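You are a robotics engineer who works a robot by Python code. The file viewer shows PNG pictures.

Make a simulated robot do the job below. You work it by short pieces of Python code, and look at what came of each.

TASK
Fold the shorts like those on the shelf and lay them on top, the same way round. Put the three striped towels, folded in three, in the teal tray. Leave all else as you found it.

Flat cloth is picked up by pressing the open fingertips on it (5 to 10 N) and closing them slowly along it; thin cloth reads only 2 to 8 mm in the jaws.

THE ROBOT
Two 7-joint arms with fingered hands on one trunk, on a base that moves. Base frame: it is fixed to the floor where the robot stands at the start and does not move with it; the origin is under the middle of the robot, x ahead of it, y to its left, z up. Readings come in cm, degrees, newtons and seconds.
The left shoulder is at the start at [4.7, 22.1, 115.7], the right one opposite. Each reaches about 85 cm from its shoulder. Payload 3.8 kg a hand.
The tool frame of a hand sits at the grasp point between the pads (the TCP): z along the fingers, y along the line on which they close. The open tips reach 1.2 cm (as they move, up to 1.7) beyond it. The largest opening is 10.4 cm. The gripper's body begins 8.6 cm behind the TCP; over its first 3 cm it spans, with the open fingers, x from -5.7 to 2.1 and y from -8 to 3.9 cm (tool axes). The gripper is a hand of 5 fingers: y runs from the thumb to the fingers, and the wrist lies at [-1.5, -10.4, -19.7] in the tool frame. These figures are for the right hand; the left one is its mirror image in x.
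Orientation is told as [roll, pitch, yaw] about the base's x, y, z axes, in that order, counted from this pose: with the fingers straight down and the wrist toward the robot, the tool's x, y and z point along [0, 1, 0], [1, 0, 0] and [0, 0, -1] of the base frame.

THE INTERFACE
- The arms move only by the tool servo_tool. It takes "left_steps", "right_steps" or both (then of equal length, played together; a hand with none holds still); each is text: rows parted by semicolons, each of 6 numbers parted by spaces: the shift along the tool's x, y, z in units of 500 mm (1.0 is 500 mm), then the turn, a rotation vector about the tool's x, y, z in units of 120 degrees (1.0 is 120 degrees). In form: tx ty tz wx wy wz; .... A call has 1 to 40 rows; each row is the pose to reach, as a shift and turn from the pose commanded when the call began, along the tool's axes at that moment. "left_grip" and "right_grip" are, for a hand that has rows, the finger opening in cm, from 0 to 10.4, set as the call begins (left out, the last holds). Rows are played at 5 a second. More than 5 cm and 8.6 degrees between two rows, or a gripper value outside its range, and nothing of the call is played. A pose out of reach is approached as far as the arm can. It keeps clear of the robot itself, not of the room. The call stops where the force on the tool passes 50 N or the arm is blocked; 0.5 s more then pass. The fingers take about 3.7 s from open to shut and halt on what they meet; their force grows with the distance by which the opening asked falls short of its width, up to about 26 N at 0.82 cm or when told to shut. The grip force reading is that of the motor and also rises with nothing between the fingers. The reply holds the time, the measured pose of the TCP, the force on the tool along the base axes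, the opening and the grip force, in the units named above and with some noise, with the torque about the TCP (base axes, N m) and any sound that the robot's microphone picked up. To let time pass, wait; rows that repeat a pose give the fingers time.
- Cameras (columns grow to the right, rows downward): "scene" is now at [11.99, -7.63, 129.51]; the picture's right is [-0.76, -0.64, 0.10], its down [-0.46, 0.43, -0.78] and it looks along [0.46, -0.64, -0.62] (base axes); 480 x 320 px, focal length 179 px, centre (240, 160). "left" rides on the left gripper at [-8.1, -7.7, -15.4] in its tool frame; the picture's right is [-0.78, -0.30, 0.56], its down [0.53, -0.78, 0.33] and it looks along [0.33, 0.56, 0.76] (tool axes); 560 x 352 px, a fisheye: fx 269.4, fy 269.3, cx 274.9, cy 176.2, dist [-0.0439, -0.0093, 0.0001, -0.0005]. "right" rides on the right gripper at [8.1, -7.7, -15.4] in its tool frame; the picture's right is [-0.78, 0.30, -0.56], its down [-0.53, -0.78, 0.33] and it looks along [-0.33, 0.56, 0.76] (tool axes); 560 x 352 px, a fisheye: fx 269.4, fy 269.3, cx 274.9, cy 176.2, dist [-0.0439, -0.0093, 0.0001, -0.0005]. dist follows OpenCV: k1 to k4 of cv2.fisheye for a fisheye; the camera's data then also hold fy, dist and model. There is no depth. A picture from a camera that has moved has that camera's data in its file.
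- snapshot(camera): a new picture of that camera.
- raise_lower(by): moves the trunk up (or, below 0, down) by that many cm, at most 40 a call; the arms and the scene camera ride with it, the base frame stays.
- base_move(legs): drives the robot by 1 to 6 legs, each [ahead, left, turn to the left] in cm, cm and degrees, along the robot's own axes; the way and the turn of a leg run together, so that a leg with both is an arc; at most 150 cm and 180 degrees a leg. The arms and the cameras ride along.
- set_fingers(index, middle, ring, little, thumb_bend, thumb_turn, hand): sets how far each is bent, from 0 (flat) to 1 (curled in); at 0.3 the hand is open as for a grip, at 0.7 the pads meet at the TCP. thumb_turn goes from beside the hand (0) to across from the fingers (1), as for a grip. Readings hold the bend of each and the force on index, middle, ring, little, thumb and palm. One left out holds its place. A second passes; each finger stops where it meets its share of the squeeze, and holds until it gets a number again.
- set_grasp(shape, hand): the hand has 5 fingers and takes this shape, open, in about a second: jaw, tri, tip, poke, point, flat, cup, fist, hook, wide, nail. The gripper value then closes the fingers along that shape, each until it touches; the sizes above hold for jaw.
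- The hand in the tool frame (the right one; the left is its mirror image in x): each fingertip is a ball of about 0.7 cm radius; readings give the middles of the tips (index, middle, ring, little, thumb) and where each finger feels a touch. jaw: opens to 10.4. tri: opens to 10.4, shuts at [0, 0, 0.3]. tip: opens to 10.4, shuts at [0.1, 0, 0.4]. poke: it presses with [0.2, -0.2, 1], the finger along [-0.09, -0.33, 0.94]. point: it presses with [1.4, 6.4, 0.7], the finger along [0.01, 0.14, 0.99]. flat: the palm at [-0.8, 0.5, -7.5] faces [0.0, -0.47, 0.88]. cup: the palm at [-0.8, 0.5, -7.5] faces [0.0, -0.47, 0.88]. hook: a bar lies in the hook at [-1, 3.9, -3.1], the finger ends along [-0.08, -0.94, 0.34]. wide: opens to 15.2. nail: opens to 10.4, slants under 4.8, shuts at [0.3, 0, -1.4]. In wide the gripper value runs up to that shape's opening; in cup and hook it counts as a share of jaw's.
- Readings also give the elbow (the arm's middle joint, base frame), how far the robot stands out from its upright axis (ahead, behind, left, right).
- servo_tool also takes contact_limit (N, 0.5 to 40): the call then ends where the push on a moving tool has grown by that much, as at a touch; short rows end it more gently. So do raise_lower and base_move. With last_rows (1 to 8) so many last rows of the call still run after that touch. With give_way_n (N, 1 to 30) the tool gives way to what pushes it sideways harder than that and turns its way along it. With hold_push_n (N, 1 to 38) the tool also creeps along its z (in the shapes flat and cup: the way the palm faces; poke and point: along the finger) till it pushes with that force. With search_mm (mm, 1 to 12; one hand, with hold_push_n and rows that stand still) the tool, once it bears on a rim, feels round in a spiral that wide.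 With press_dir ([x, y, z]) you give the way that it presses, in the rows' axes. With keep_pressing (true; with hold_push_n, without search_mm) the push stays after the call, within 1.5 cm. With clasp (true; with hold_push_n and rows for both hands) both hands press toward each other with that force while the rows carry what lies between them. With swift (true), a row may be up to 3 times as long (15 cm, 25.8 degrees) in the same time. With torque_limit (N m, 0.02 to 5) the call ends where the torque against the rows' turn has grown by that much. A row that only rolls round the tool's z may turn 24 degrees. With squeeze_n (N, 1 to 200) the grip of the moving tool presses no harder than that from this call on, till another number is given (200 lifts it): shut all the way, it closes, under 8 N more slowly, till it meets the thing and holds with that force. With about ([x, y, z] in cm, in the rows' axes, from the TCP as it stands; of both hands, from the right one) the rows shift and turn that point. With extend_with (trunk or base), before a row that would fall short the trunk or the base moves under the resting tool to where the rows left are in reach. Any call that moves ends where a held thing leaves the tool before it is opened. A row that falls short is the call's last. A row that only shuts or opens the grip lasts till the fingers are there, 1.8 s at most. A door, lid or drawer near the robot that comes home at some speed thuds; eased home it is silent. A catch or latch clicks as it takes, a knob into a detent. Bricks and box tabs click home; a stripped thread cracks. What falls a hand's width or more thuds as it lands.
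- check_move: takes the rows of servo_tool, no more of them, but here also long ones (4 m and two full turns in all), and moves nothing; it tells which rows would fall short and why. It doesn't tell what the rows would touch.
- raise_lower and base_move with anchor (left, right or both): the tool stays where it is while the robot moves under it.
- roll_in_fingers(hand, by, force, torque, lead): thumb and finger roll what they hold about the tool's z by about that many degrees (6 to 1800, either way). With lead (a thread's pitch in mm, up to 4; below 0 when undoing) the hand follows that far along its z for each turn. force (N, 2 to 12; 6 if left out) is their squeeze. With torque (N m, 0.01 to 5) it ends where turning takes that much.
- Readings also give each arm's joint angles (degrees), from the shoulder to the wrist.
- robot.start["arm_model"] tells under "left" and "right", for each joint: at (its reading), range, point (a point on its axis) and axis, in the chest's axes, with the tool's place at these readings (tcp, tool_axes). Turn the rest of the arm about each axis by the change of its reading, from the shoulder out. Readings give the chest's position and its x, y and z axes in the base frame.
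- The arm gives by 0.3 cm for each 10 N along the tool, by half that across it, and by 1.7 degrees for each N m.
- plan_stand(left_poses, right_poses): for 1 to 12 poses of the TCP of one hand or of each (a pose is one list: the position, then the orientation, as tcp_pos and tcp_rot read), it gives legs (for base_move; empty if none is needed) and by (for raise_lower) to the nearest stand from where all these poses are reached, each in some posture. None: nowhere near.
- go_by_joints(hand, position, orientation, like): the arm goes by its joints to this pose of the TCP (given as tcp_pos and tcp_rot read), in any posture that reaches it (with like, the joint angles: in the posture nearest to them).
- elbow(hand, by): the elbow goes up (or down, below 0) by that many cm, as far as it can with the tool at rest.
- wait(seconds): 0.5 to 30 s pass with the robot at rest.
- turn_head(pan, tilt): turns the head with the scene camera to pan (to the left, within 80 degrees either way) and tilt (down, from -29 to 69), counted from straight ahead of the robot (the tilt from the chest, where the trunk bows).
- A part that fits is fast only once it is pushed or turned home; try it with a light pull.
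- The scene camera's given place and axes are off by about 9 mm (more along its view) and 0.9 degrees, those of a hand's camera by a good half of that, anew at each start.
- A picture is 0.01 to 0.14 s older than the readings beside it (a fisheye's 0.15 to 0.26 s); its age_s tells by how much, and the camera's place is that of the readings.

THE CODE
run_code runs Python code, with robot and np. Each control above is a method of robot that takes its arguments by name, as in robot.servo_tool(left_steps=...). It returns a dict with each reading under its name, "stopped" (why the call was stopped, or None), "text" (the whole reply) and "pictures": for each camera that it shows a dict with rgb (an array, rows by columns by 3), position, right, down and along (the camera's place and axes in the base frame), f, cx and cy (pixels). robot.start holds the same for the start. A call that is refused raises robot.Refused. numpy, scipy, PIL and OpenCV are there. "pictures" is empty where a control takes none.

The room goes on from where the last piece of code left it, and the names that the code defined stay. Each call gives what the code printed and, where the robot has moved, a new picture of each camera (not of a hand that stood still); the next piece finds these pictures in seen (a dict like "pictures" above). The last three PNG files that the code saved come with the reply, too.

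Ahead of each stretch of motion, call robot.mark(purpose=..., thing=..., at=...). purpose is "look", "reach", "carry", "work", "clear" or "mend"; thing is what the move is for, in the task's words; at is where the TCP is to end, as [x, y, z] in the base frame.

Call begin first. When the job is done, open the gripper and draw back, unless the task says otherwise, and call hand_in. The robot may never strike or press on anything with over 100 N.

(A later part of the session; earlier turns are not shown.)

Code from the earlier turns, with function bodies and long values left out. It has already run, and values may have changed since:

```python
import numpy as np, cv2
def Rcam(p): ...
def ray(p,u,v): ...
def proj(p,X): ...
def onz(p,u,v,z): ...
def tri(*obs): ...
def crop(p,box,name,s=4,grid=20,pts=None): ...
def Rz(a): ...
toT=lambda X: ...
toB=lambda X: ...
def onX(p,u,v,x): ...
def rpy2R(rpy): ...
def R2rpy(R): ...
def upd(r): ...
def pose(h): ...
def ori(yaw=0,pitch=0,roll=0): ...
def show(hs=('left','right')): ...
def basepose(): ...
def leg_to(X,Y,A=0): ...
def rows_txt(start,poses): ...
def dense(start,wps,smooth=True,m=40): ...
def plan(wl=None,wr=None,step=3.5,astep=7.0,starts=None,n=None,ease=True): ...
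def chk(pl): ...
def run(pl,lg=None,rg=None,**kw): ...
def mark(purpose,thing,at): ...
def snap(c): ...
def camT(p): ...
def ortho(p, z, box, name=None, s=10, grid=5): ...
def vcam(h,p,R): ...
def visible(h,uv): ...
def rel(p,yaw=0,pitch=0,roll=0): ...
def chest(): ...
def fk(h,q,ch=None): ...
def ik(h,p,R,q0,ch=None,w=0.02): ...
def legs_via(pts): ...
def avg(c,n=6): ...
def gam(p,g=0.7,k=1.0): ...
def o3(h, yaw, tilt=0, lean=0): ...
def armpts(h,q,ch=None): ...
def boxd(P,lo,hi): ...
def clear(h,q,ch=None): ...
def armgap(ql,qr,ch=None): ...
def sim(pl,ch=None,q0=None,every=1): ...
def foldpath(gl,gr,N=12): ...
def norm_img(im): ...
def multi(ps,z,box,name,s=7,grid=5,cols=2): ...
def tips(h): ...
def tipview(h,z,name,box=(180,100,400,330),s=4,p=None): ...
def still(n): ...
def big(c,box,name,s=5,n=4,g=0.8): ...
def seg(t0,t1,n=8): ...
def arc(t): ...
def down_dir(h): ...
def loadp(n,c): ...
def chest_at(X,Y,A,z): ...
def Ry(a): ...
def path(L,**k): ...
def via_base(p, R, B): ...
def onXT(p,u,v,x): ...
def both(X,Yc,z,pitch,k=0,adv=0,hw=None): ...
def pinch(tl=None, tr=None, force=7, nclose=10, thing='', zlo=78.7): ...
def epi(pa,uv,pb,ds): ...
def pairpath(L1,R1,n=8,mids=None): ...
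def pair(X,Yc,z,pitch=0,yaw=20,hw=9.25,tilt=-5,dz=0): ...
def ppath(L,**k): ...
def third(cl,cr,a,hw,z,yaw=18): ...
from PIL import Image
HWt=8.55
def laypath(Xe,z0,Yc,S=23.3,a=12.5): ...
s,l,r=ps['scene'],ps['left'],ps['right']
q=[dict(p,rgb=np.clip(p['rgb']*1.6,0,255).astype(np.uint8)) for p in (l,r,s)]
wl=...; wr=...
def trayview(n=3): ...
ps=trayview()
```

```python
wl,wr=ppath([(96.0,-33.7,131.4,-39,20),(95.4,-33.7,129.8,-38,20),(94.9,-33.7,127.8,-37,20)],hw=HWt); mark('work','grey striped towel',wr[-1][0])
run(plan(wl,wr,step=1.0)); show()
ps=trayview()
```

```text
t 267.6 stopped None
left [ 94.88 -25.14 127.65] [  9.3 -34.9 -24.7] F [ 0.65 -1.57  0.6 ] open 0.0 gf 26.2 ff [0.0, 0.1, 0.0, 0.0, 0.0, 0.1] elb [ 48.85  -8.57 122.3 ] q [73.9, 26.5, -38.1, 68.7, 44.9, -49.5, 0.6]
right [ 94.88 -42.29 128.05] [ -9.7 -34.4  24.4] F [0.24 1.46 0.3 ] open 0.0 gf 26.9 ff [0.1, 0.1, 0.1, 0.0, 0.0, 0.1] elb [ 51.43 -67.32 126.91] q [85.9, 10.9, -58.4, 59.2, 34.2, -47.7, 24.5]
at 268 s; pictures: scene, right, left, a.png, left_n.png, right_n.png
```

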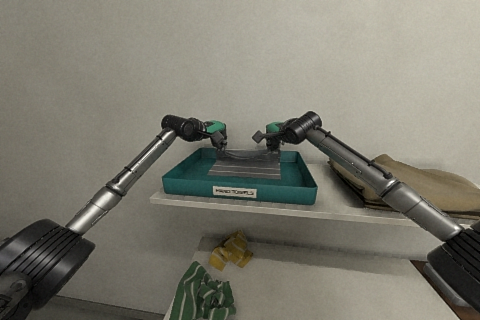

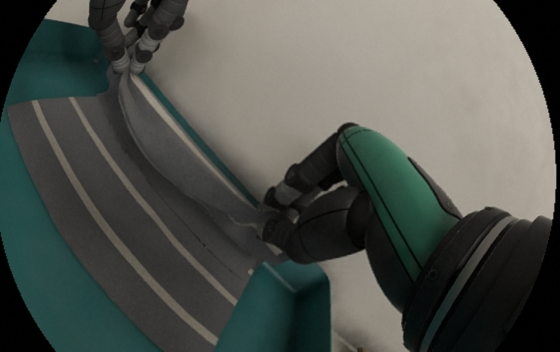

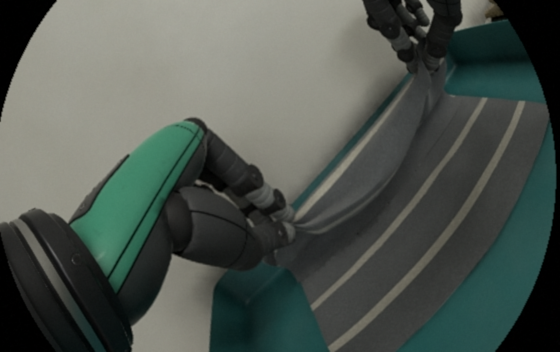

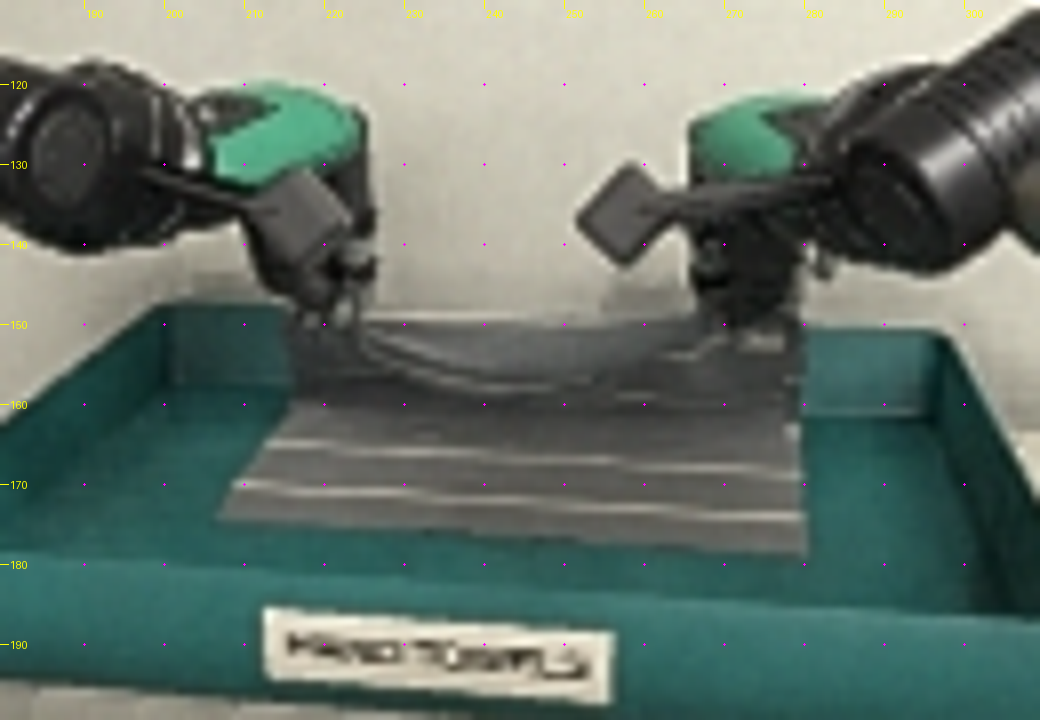

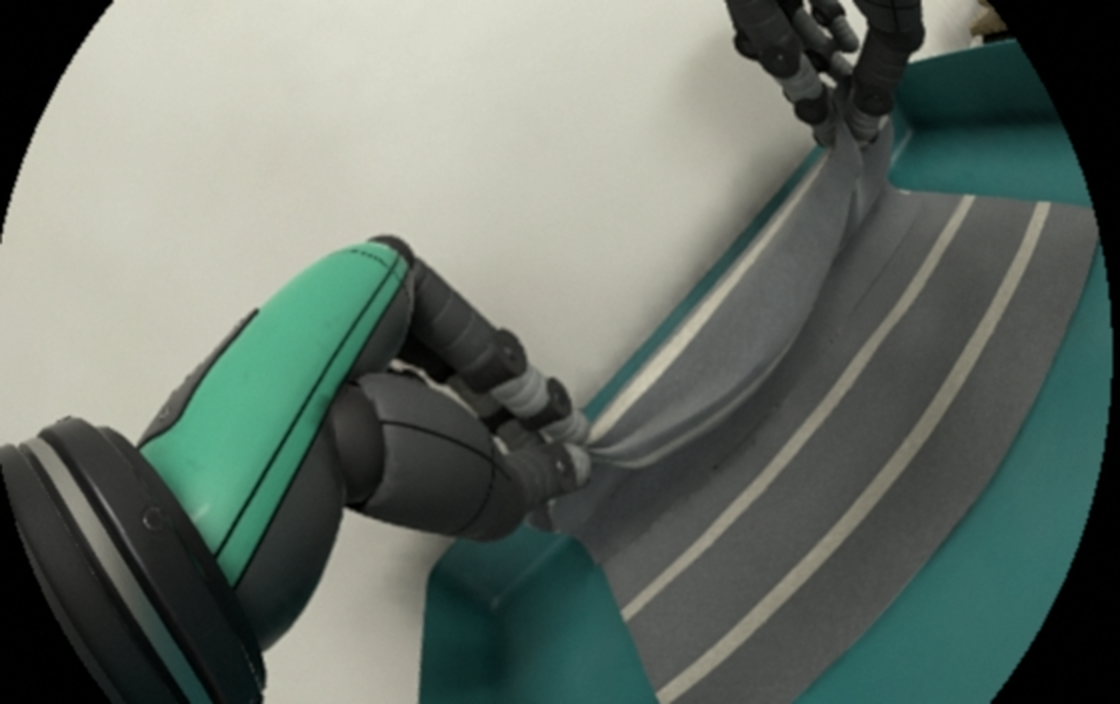

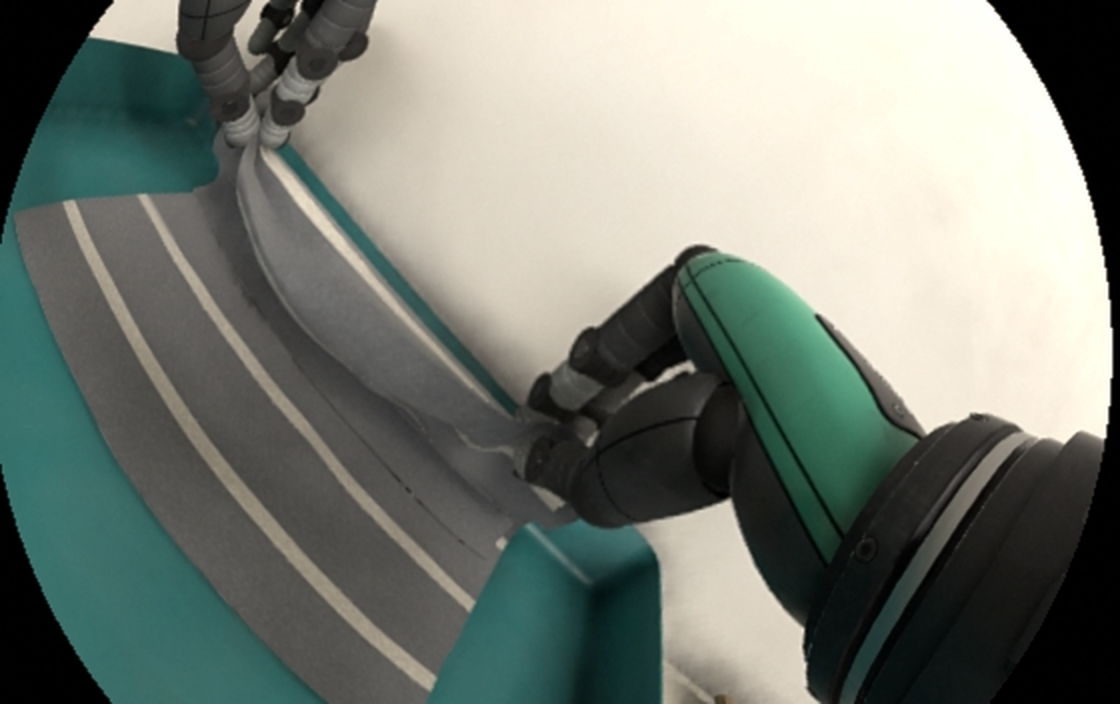

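```python
s,l,r=ps['scene'],ps['left'],ps['right']
q=[dict(p,rgb=np.clip(p['rgb']*1.7,0,255).astype(np.uint8)) for p in (l,r)]
multi(q,120.9,(82,106,-50,-18),'m.png',20,2)
big('left',(380,30,520,140),'bl.png',7); big('right',(170,190,320,320),'br.png',7)
```

```text
at 268 s; pictures: m.png, bl.png, br.png
```

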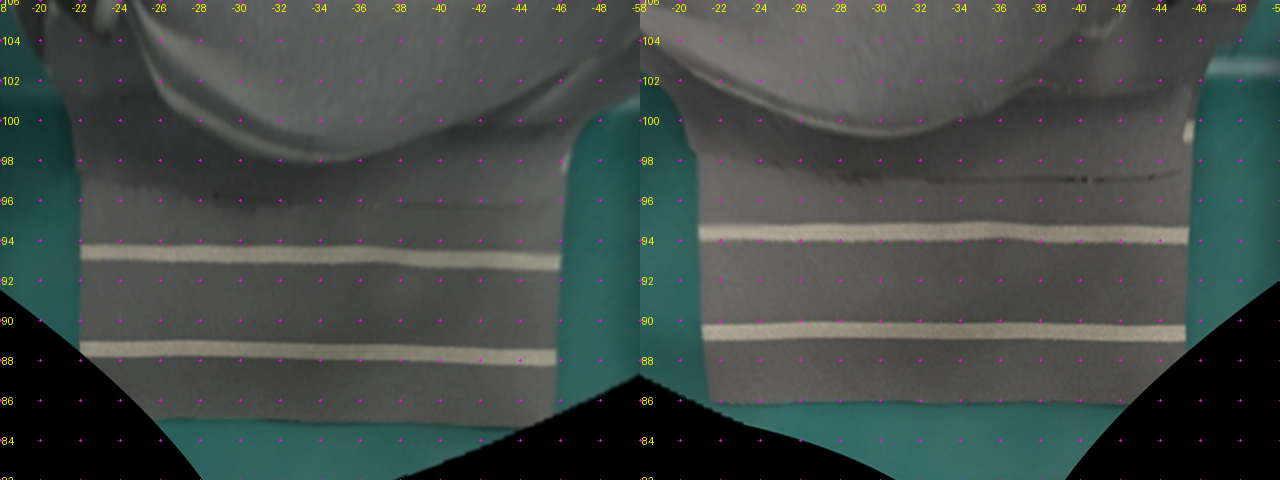

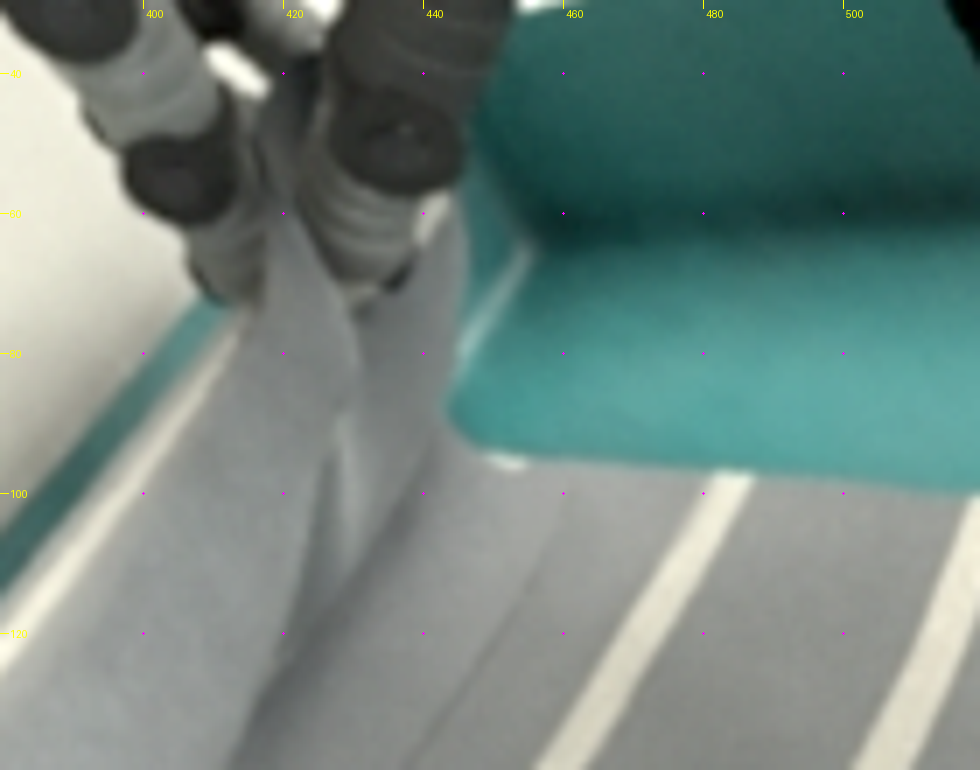

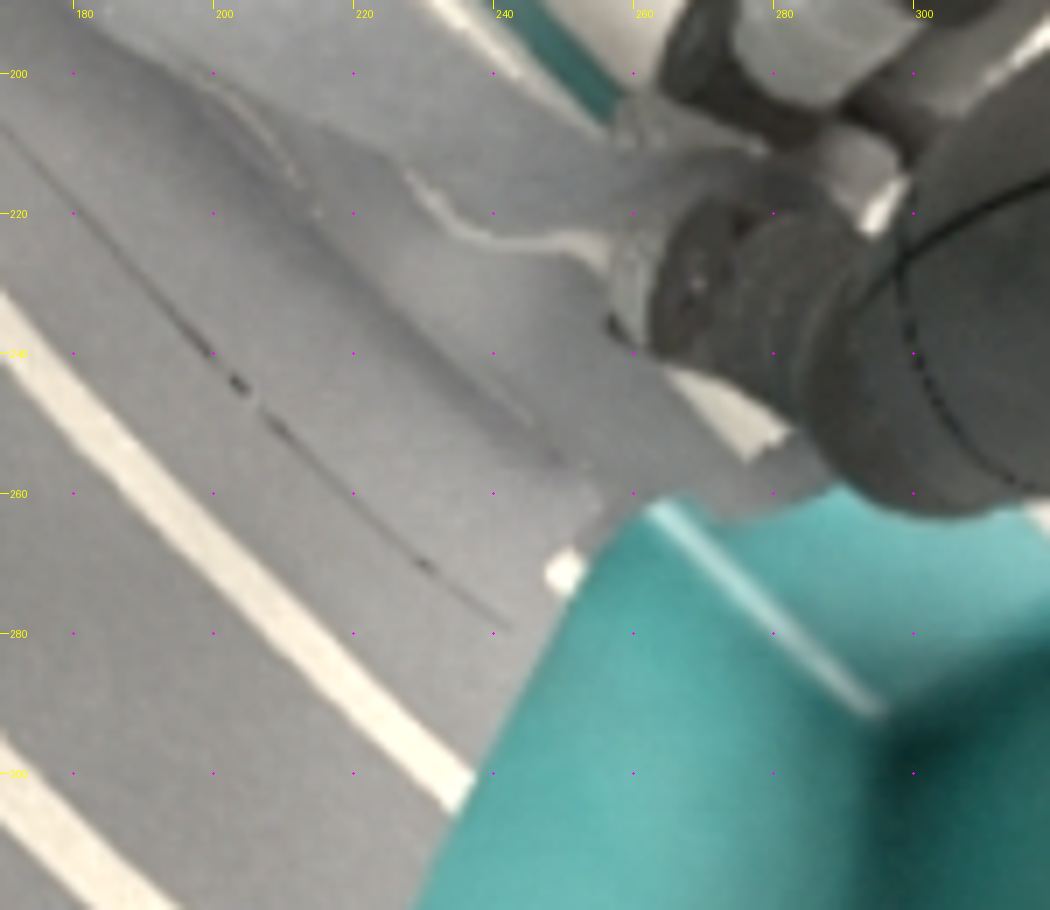

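```python
wl,wr=ppath([(95.6,-33.7,130.5,-37,20),(95.6,-33.7,132.2,-36,20),(93.6,-33.7,131.5,-34,20),(91.2,-33.7,130.3,-32,20),(89.1,-33.7,128.6,-30,20)],hw=HWt); mark('mend','grey striped towel',wr[-1][0])
run(plan(wl,wr,step=0.9)); show()
ps=trayview()
```

```text
t 271.2 stopped None
left [ 89.13 -25.16 128.43] [  5.9 -27.8 -22.4] F [ 0.17 -1.11  0.5 ] open 0.0 gf 26.5 ff [0.0, 0.0, 0.1, 0.1, 0.0, 0.0] elb [ 47.63  -6.02 122.71] q [73.8, 32.2, -38.5, 81.0, 47.5, -63.2, 8.5]
right [ 89.01 -42.27 128.73] [ -6.2 -28.1  22.7] F [ 0.18  1.33 -0.1 ] open 0.0 gf 26.1 ff [0.1, 0.0, 0.1, 0.0, 0.1, 0.0] elb [ 50.99 -69.79 126.51] q [84.7, 15.8, -55.9, 73.4, 37.8, -62.1, 27.6]
at 271 s; pictures: scene, right, left, a.png, left_n.png, right_n.png
```

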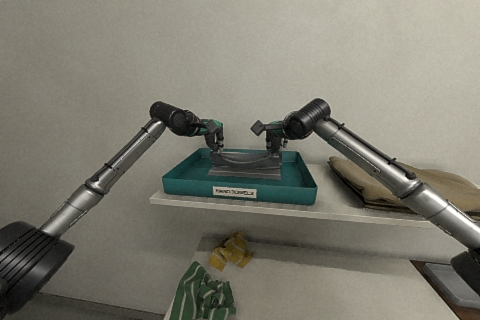

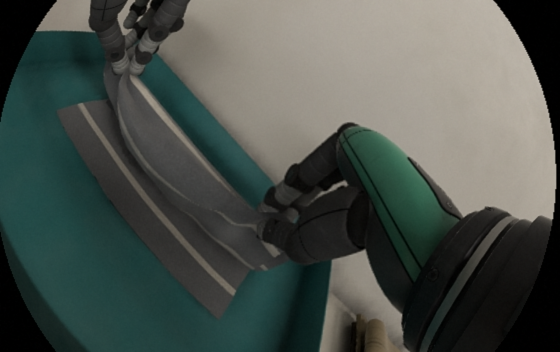

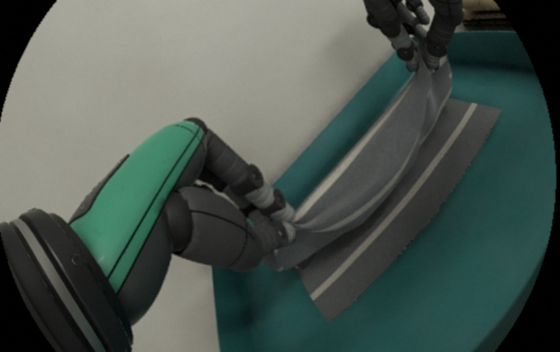

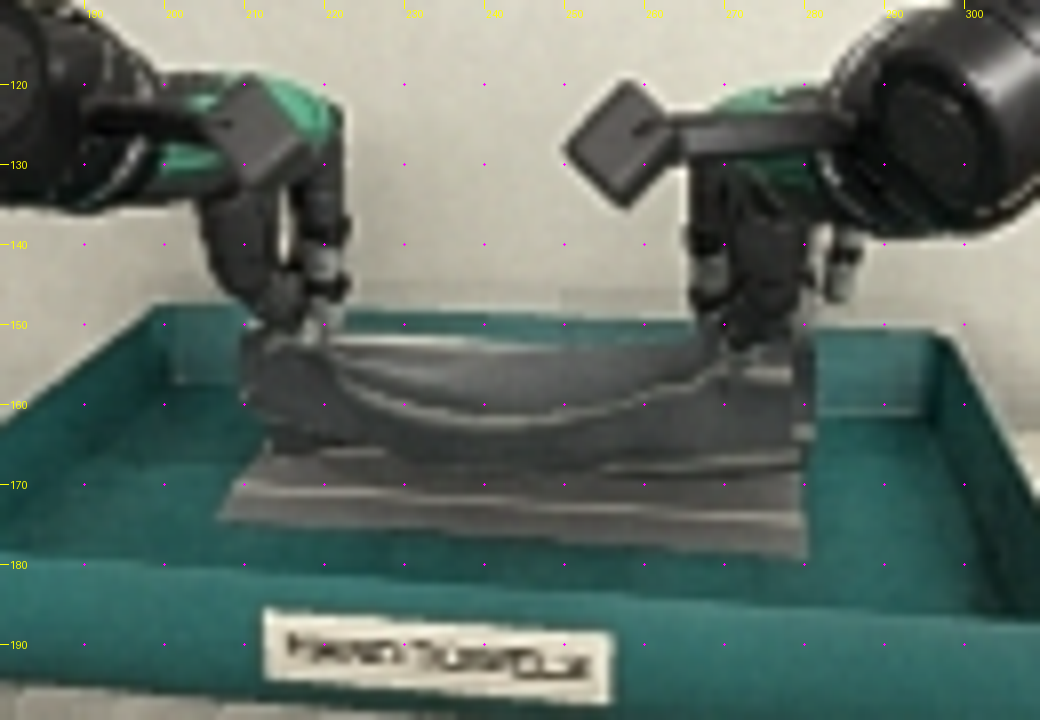

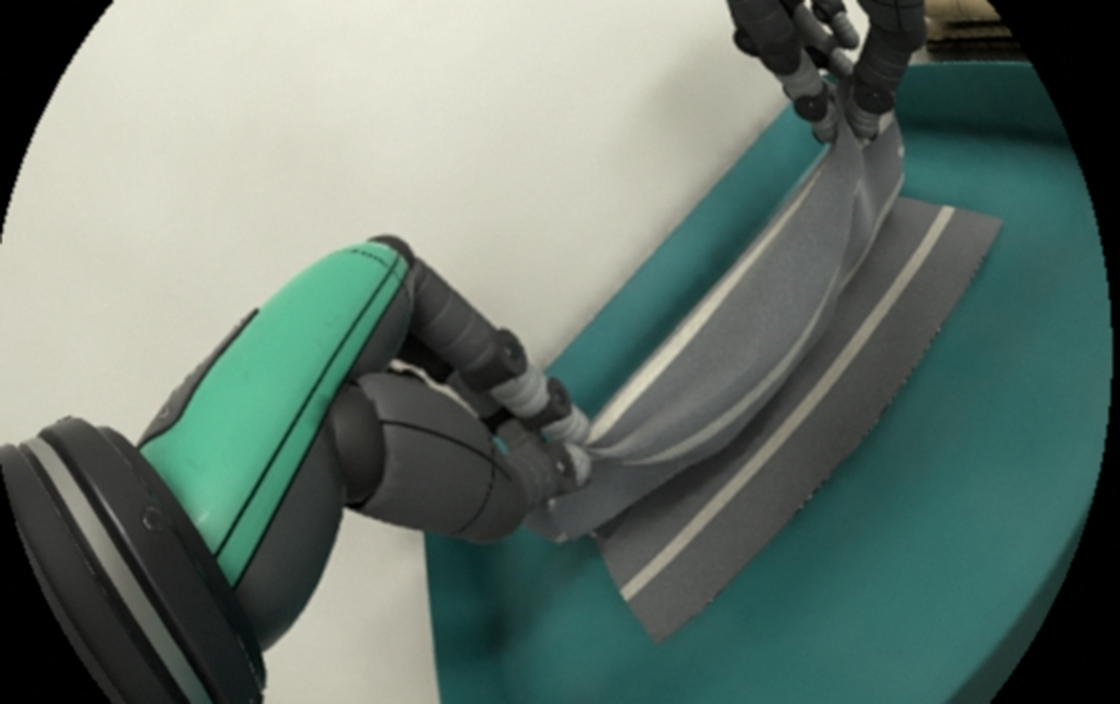

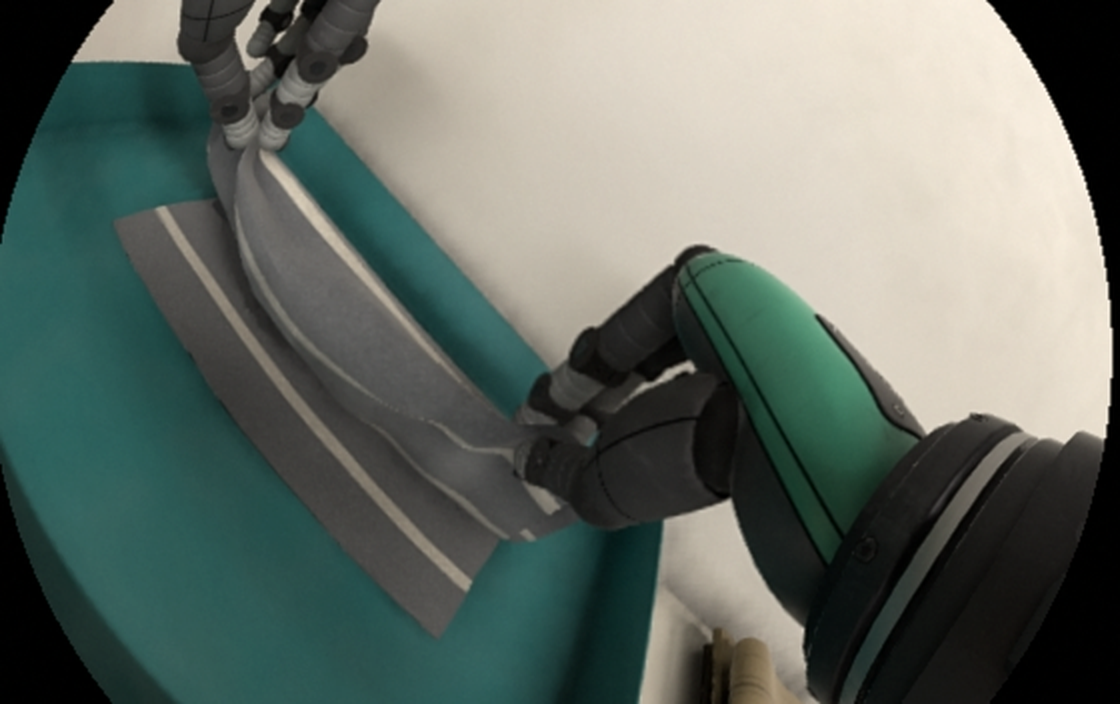

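```python
s,l,r=ps['scene'],ps['left'],ps['right']
print('s7 R',tri((l,450,91),(r,254,268)),tri((l,450,91),(r,254,268),(s,278.5,167.3)))
print('s4 R',tri((l,450.5,76),(r,263.5,267.5)),tri((l,450.5,76),(r,263.5,267.5),(s,280,163)))
print('s1 R',tri((l,474,104),(r,234,293)),tri((l,474,104),(r,234,293),(s,279.5,174.3)))
print('s6 R',tri((l,444,60),(r,278,254)))
big('left',(380,30,520,140),'bl.png',7); big('right',(170,190,320,320),'br.png',7); big('left',(240,200,380,320),'bl2.png',7)
```

```text
s7 R (array([ 89.38, -44.25, 123.97]), [0.35, 0.35]) (array([ 91.21, -45.57, 122.33]), [0.42, 0.79, 0.41])
s4 R (array([ 88.22, -44.22, 125.71]), [0.25, 0.25]) (array([ 90.1 , -45.72, 124.21]), [0.38, 0.82, 0.51])
s1 R (array([ 87.01, -44.35, 122.61]), [0.3, 0.3]) (array([ 88.68, -45.78, 120.75]), [0.42, 0.8, 0.44])
s6 R (array([ 87.47, -43.7 , 127.88]), [0.35, 0.35])
at 271 s; pictures: bl.png, br.png, bl2.png
```

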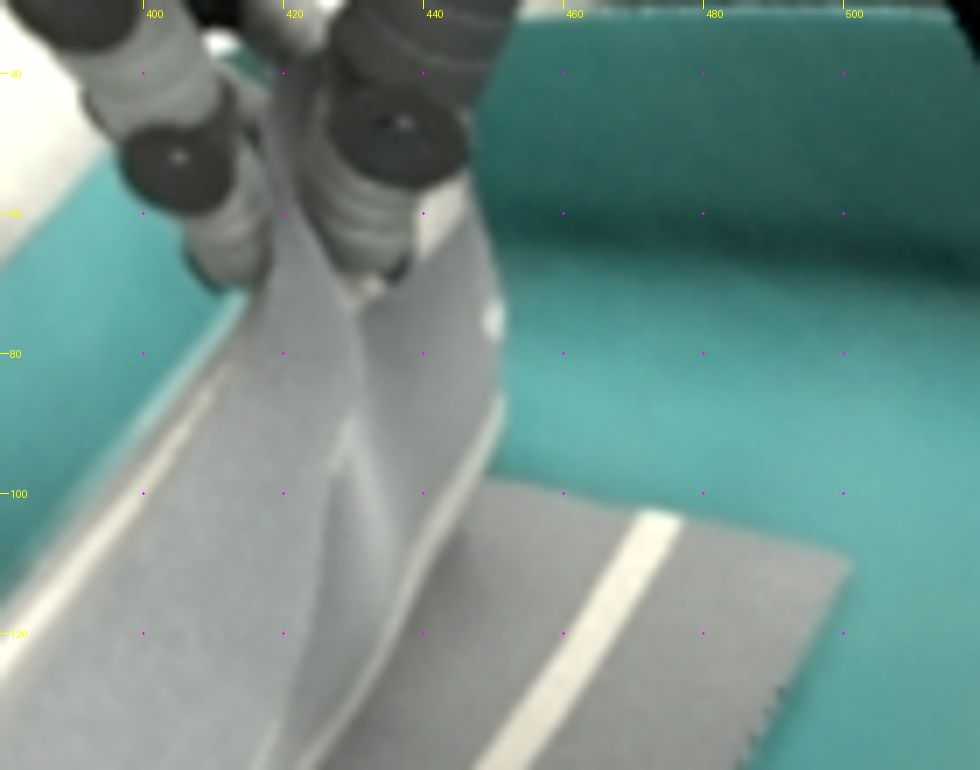

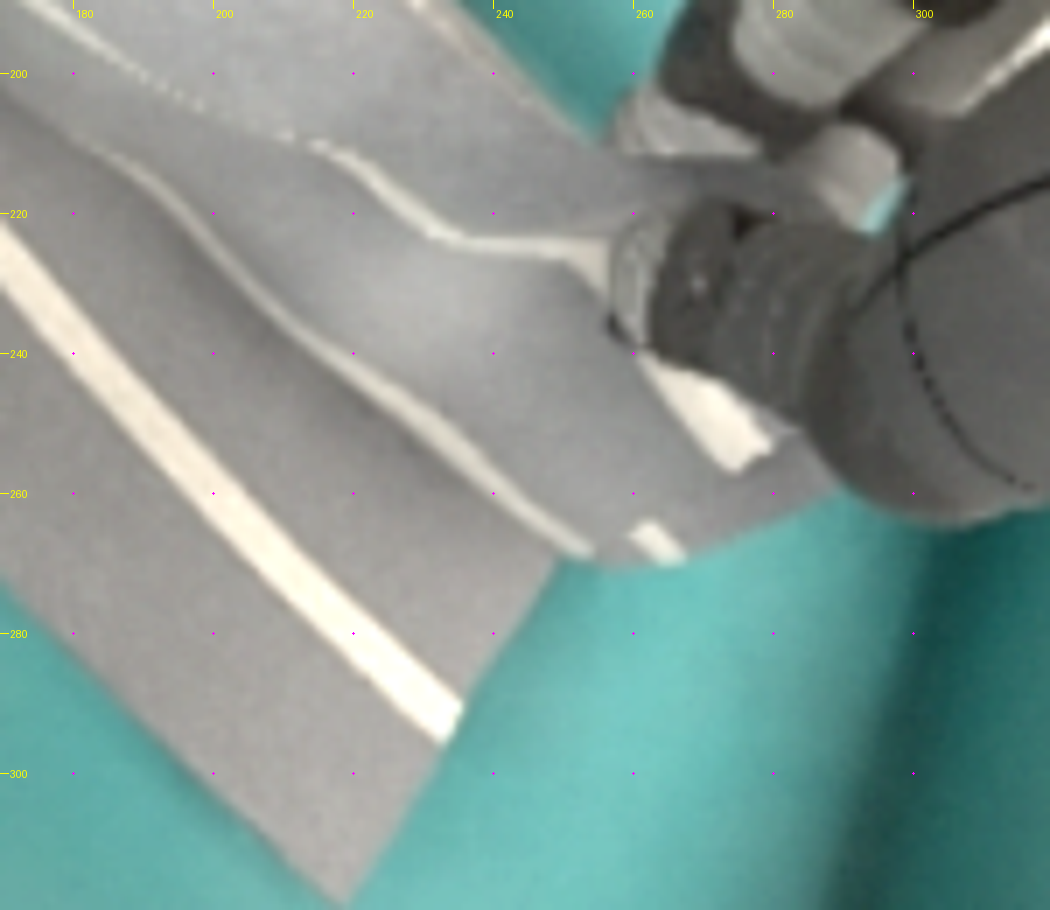

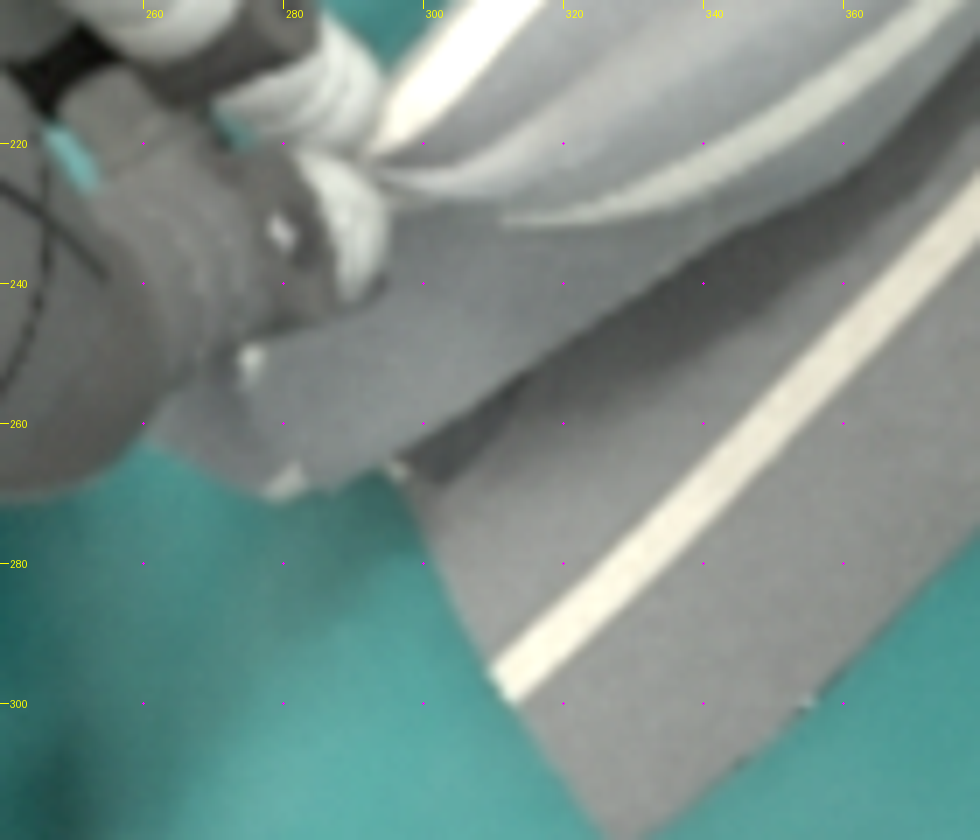

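```python
wl,wr=ppath([(88.2,-33.7,126.8,-29,20),(86.6,-33.7,124.9,-28,20),(85.2,-33.7,123.7,-28,20)],hw=HWt); mark('work','grey striped towel',wr[-1][0])
run(plan(wl,wr,step=0.9)); show()
ps=trayview()
s,l,r=ps['scene'],ps['left'],ps['right']
q=[dict(p,rgb=np.clip(p['rgb']*1.7,0,255).astype(np.uint8)) for p in (l,r)]
multi(q,121.7,(78,104,-52,-16),'a.png',17,2)
```

```text
t 273.4 stopped None
left [ 85.14 -25.15 123.61] [  5.6 -26.3 -22.8] F [ 0.2  -1.52  0.2 ] open 0.0 gf 26.2 ff [0.1, 0.0, 0.0, 0.0, 0.1, 0.1] elb [ 44.77  -3.2  119.51] q [64.2, 38.6, -37.4, 94.2, 46.3, -63.4, 13.8]
right [ 85.23 -42.32 123.83] [ -5.4 -26.3  22.4] F [0.43 1.52 0.2 ] open 0.0 gf 26.3 ff [0.1, 0.1, 0.0, 0.0, 0.0, 0.0] elb [ 49.97 -72.68 123.6 ] q [78.5, 21.7, -58.1, 86.6, 35.0, -64.9, 34.7]
at 275 s; pictures: scene, right, left, right_n.png, _t.png, a.png
```

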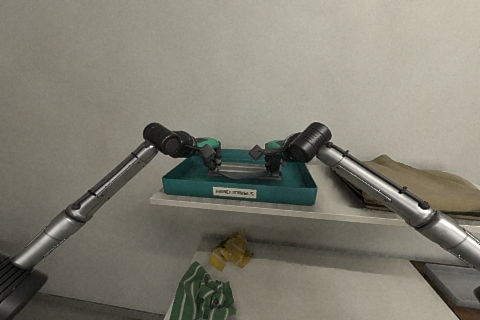

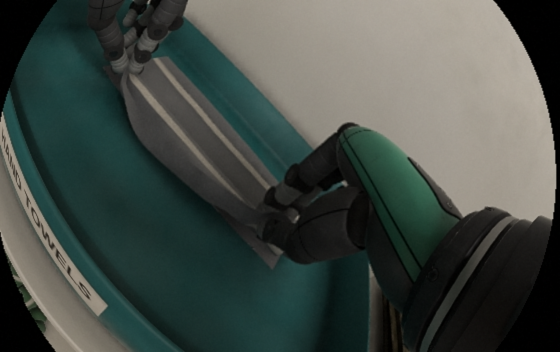

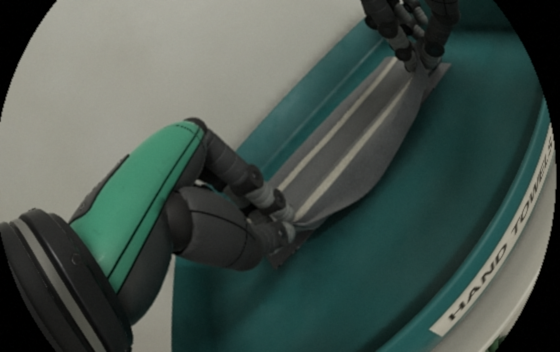

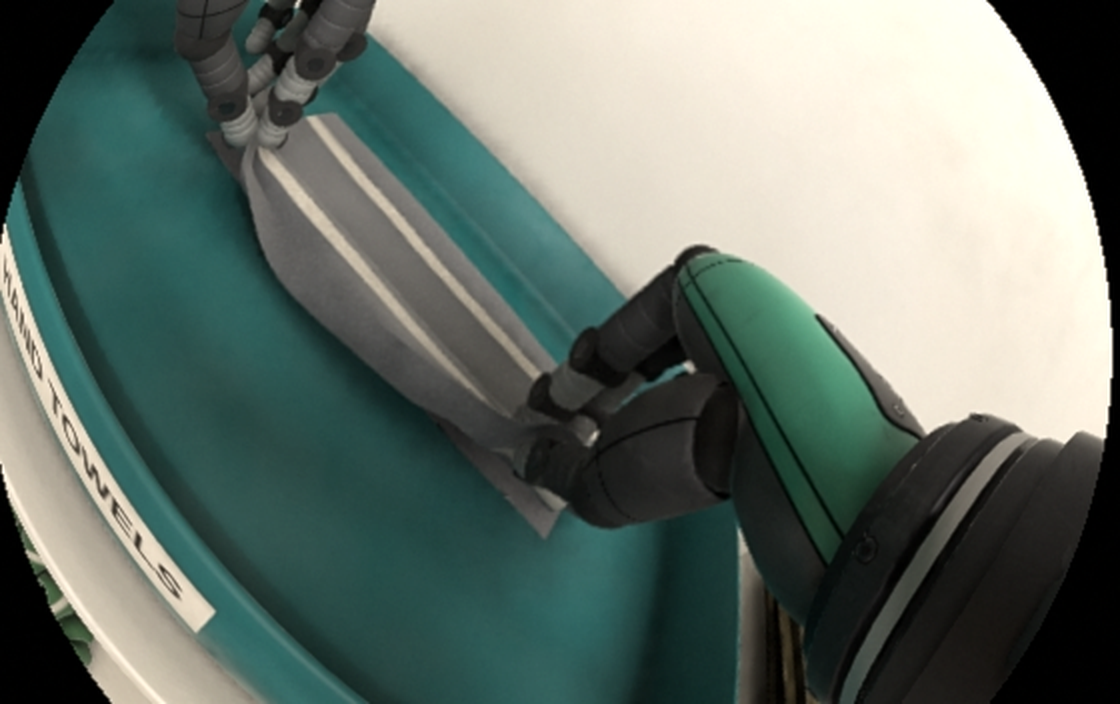

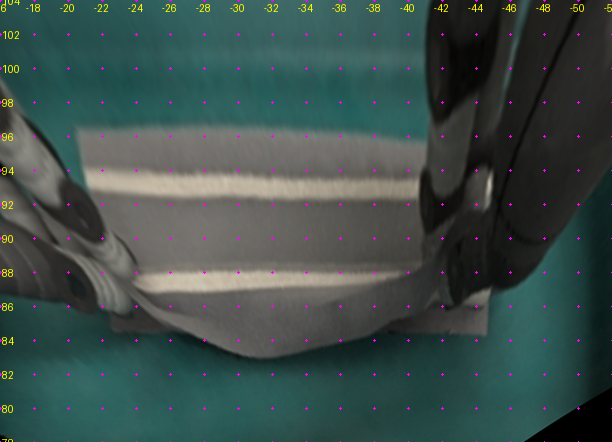

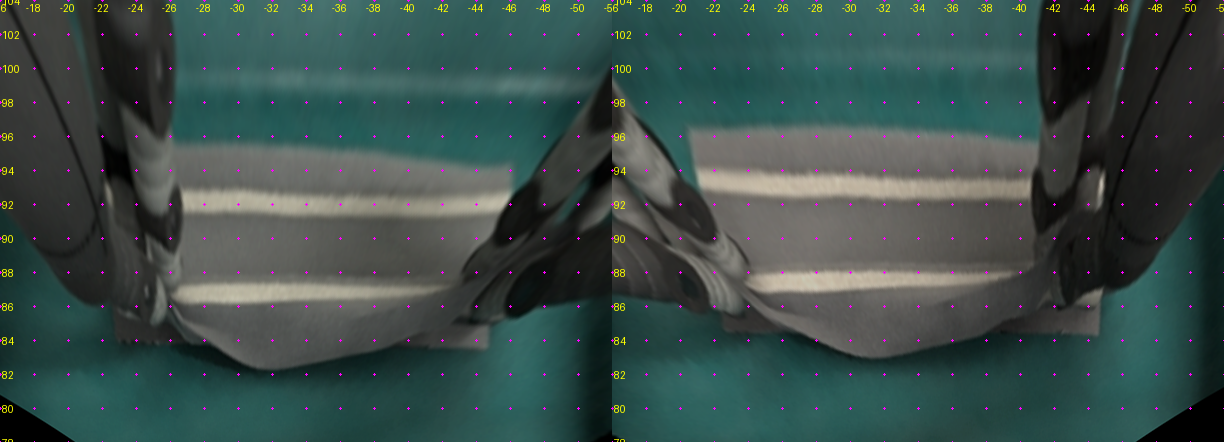

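```python
wl,wr=ppath([(83.0,-33.7,124.6,-28,20),(81.3,-33.7,127.0,-27,20),(80.5,-33.7,134,-22,20)],hw=HWt); mark('clear','grey striped towel',wr[-1][0])
upd(robot.servo_tool(left_steps=still(1),right_steps=still(1),left_grip=3.6,right_grip=3.6)); show()
run(plan(wl,wr,step=1.3)); show()
ps=trayview()
s,l,r=ps['scene'],ps['left'],ps['right']
q=[dict(p,rgb=np.clip(p['rgb']*1.7,0,255).astype(np.uint8)) for p in (l,r)]
multi(q,121.7,(78,104,-52,-16),'m.png',17,2)
crop(dict(ps['scene'],rgb=np.clip(ps['scene']['rgb']*1.35,0,255).astype(np.uint8)),(180,110,310,200),'a.png',8,10)
```

```text
t 275.9 stopped None
left [ 85.17 -25.11 123.63] [  5.6 -26.3 -22.8] F [ 0.19 -0.25  0.2 ] open 3.66 gf 0.0 ff [0.0, 0.1, 0.0, 0.1, 0.1, 0.1] elb [ 44.77  -3.2  119.51] q [64.2, 38.6, -37.4, 94.1, 46.4, -63.4, 13.8]
right [ 85.26 -42.32 123.85] [ -5.5 -26.2  22.4] F [0.06 0.44 0.3 ] open 3.66 gf 0.0 ff [0.0, 0.1, 0.0, 0.1, 0.0, 0.0] elb [ 49.97 -72.68 123.6 ] q [78.5, 21.6, -58.1, 86.5, 35.1, -65.0, 34.6]
t 278.6 stopped None
left [ 80.55 -25.2  133.79] [  2.9 -20.5 -21.4] F [ 0.1  -0.28  0.  ] open 3.64 gf 0.1 ff [0.0, 0.0, 0.0, 0.0, 0.0, 0.1] elb [ 47.06  -4.3  125.2 ] q [78.6, 35.7, -34.9, 92.2, 54.2, -82.9, 14.9]
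right [ 80.46 -42.26 134.14] [ -2.6 -20.7  21.5] F [-0.04  0.41  0.1 ] open 3.66 gf 0.0 ff [0.0, 0.0, 0.0, 0.1, 0.1, 0.0] elb [ 50.79 -71.03 129.19] q [89.4, 18.0, -51.1, 84.7, 46.5, -81.3, 31.2]
at 279 s; pictures: scene, right, left, _t.png, m.png, a.png
```

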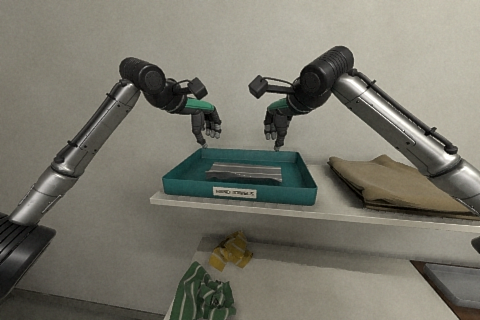

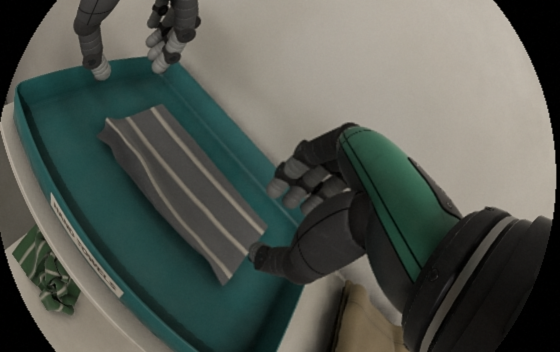

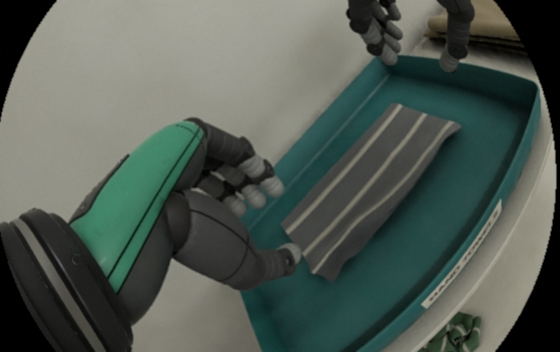

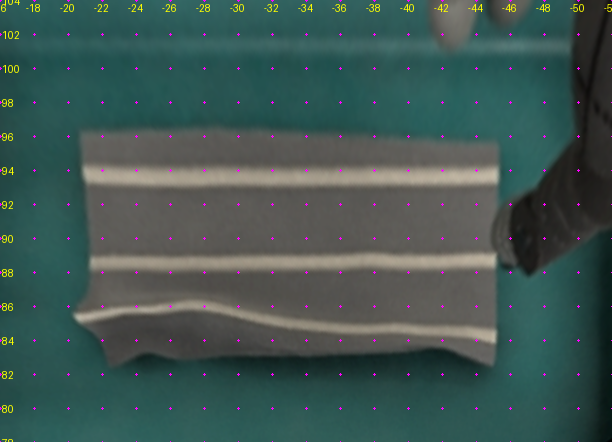

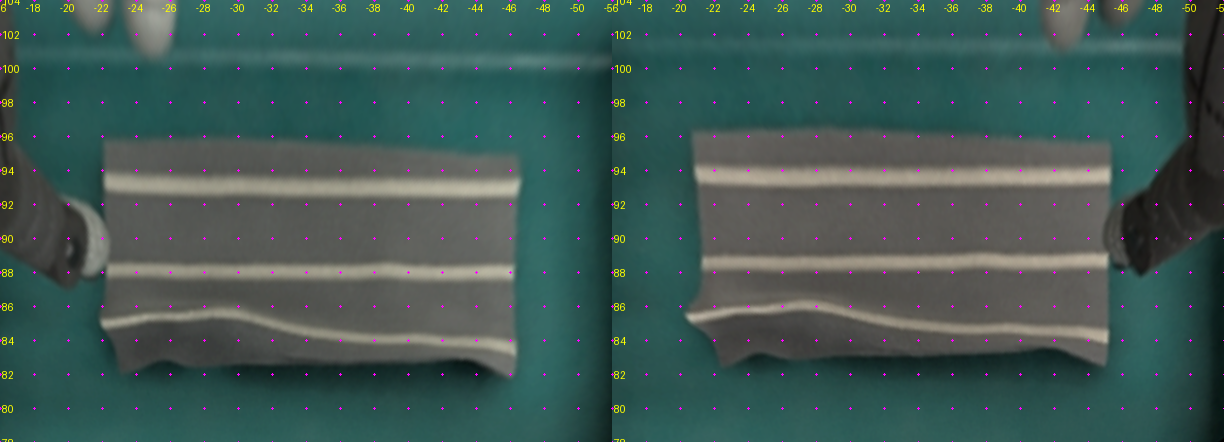

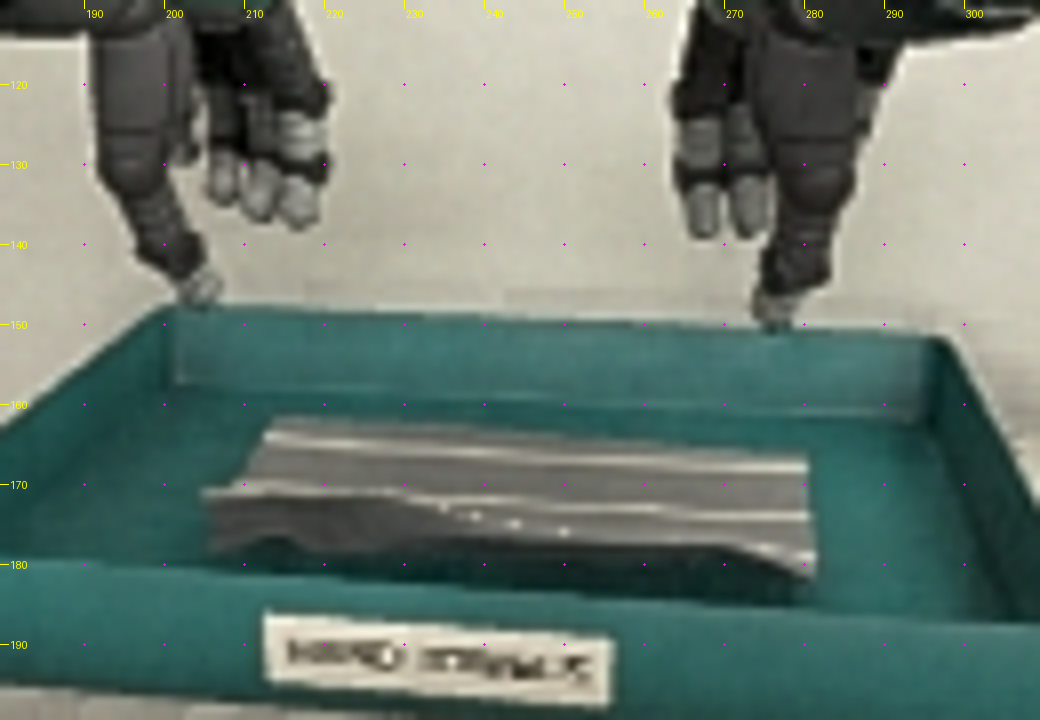

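```python
big('left',(270,90,480,300),'bl.png',5,n=6); big('right',(80,90,290,300),'br.png',5,n=6); big('scene',(195,150,295,195),'a.png',11,n=10)
print('s5 L',tri((l,310,270),(r,107,118.5),(s,205,171)),'corner L',tri((l,333,281),(r,98,138),(s,206,178)))
print('s5 R',tri((l,454,123),(r,231,277),(s,281,179)),'corner R',tri((l,461,127),(r,224,284),(s,280.5,181.7)))
print('far L',tri((l,282,223),(r,162,105),(s,213.5,161.7)),'far R',tri((l,395,104),(r,266,224),(s,280,166)))
```

```text
s5 L (array([ 84.41, -21.87, 122.74]), [0.42, 0.42, 0.29]) corner L (array([ 82.7 , -22.76, 120.92]), [0.36, 0.34, 0.23])
s5 R (array([ 83.45, -45.89, 121.71]), [0.56, 0.93, 0.42]) corner R (array([ 82.32, -45.77, 121.4 ]), [0.56, 0.88, 0.38])
far L (array([ 94.67, -22.05, 122.3 ]), [0.54, 0.48, 0.43]) far R (array([ 94.52, -46.  , 121.74]), [0.59, 1.33, 0.79])
at 279 s; pictures: bl.png, br.png, a.png
```

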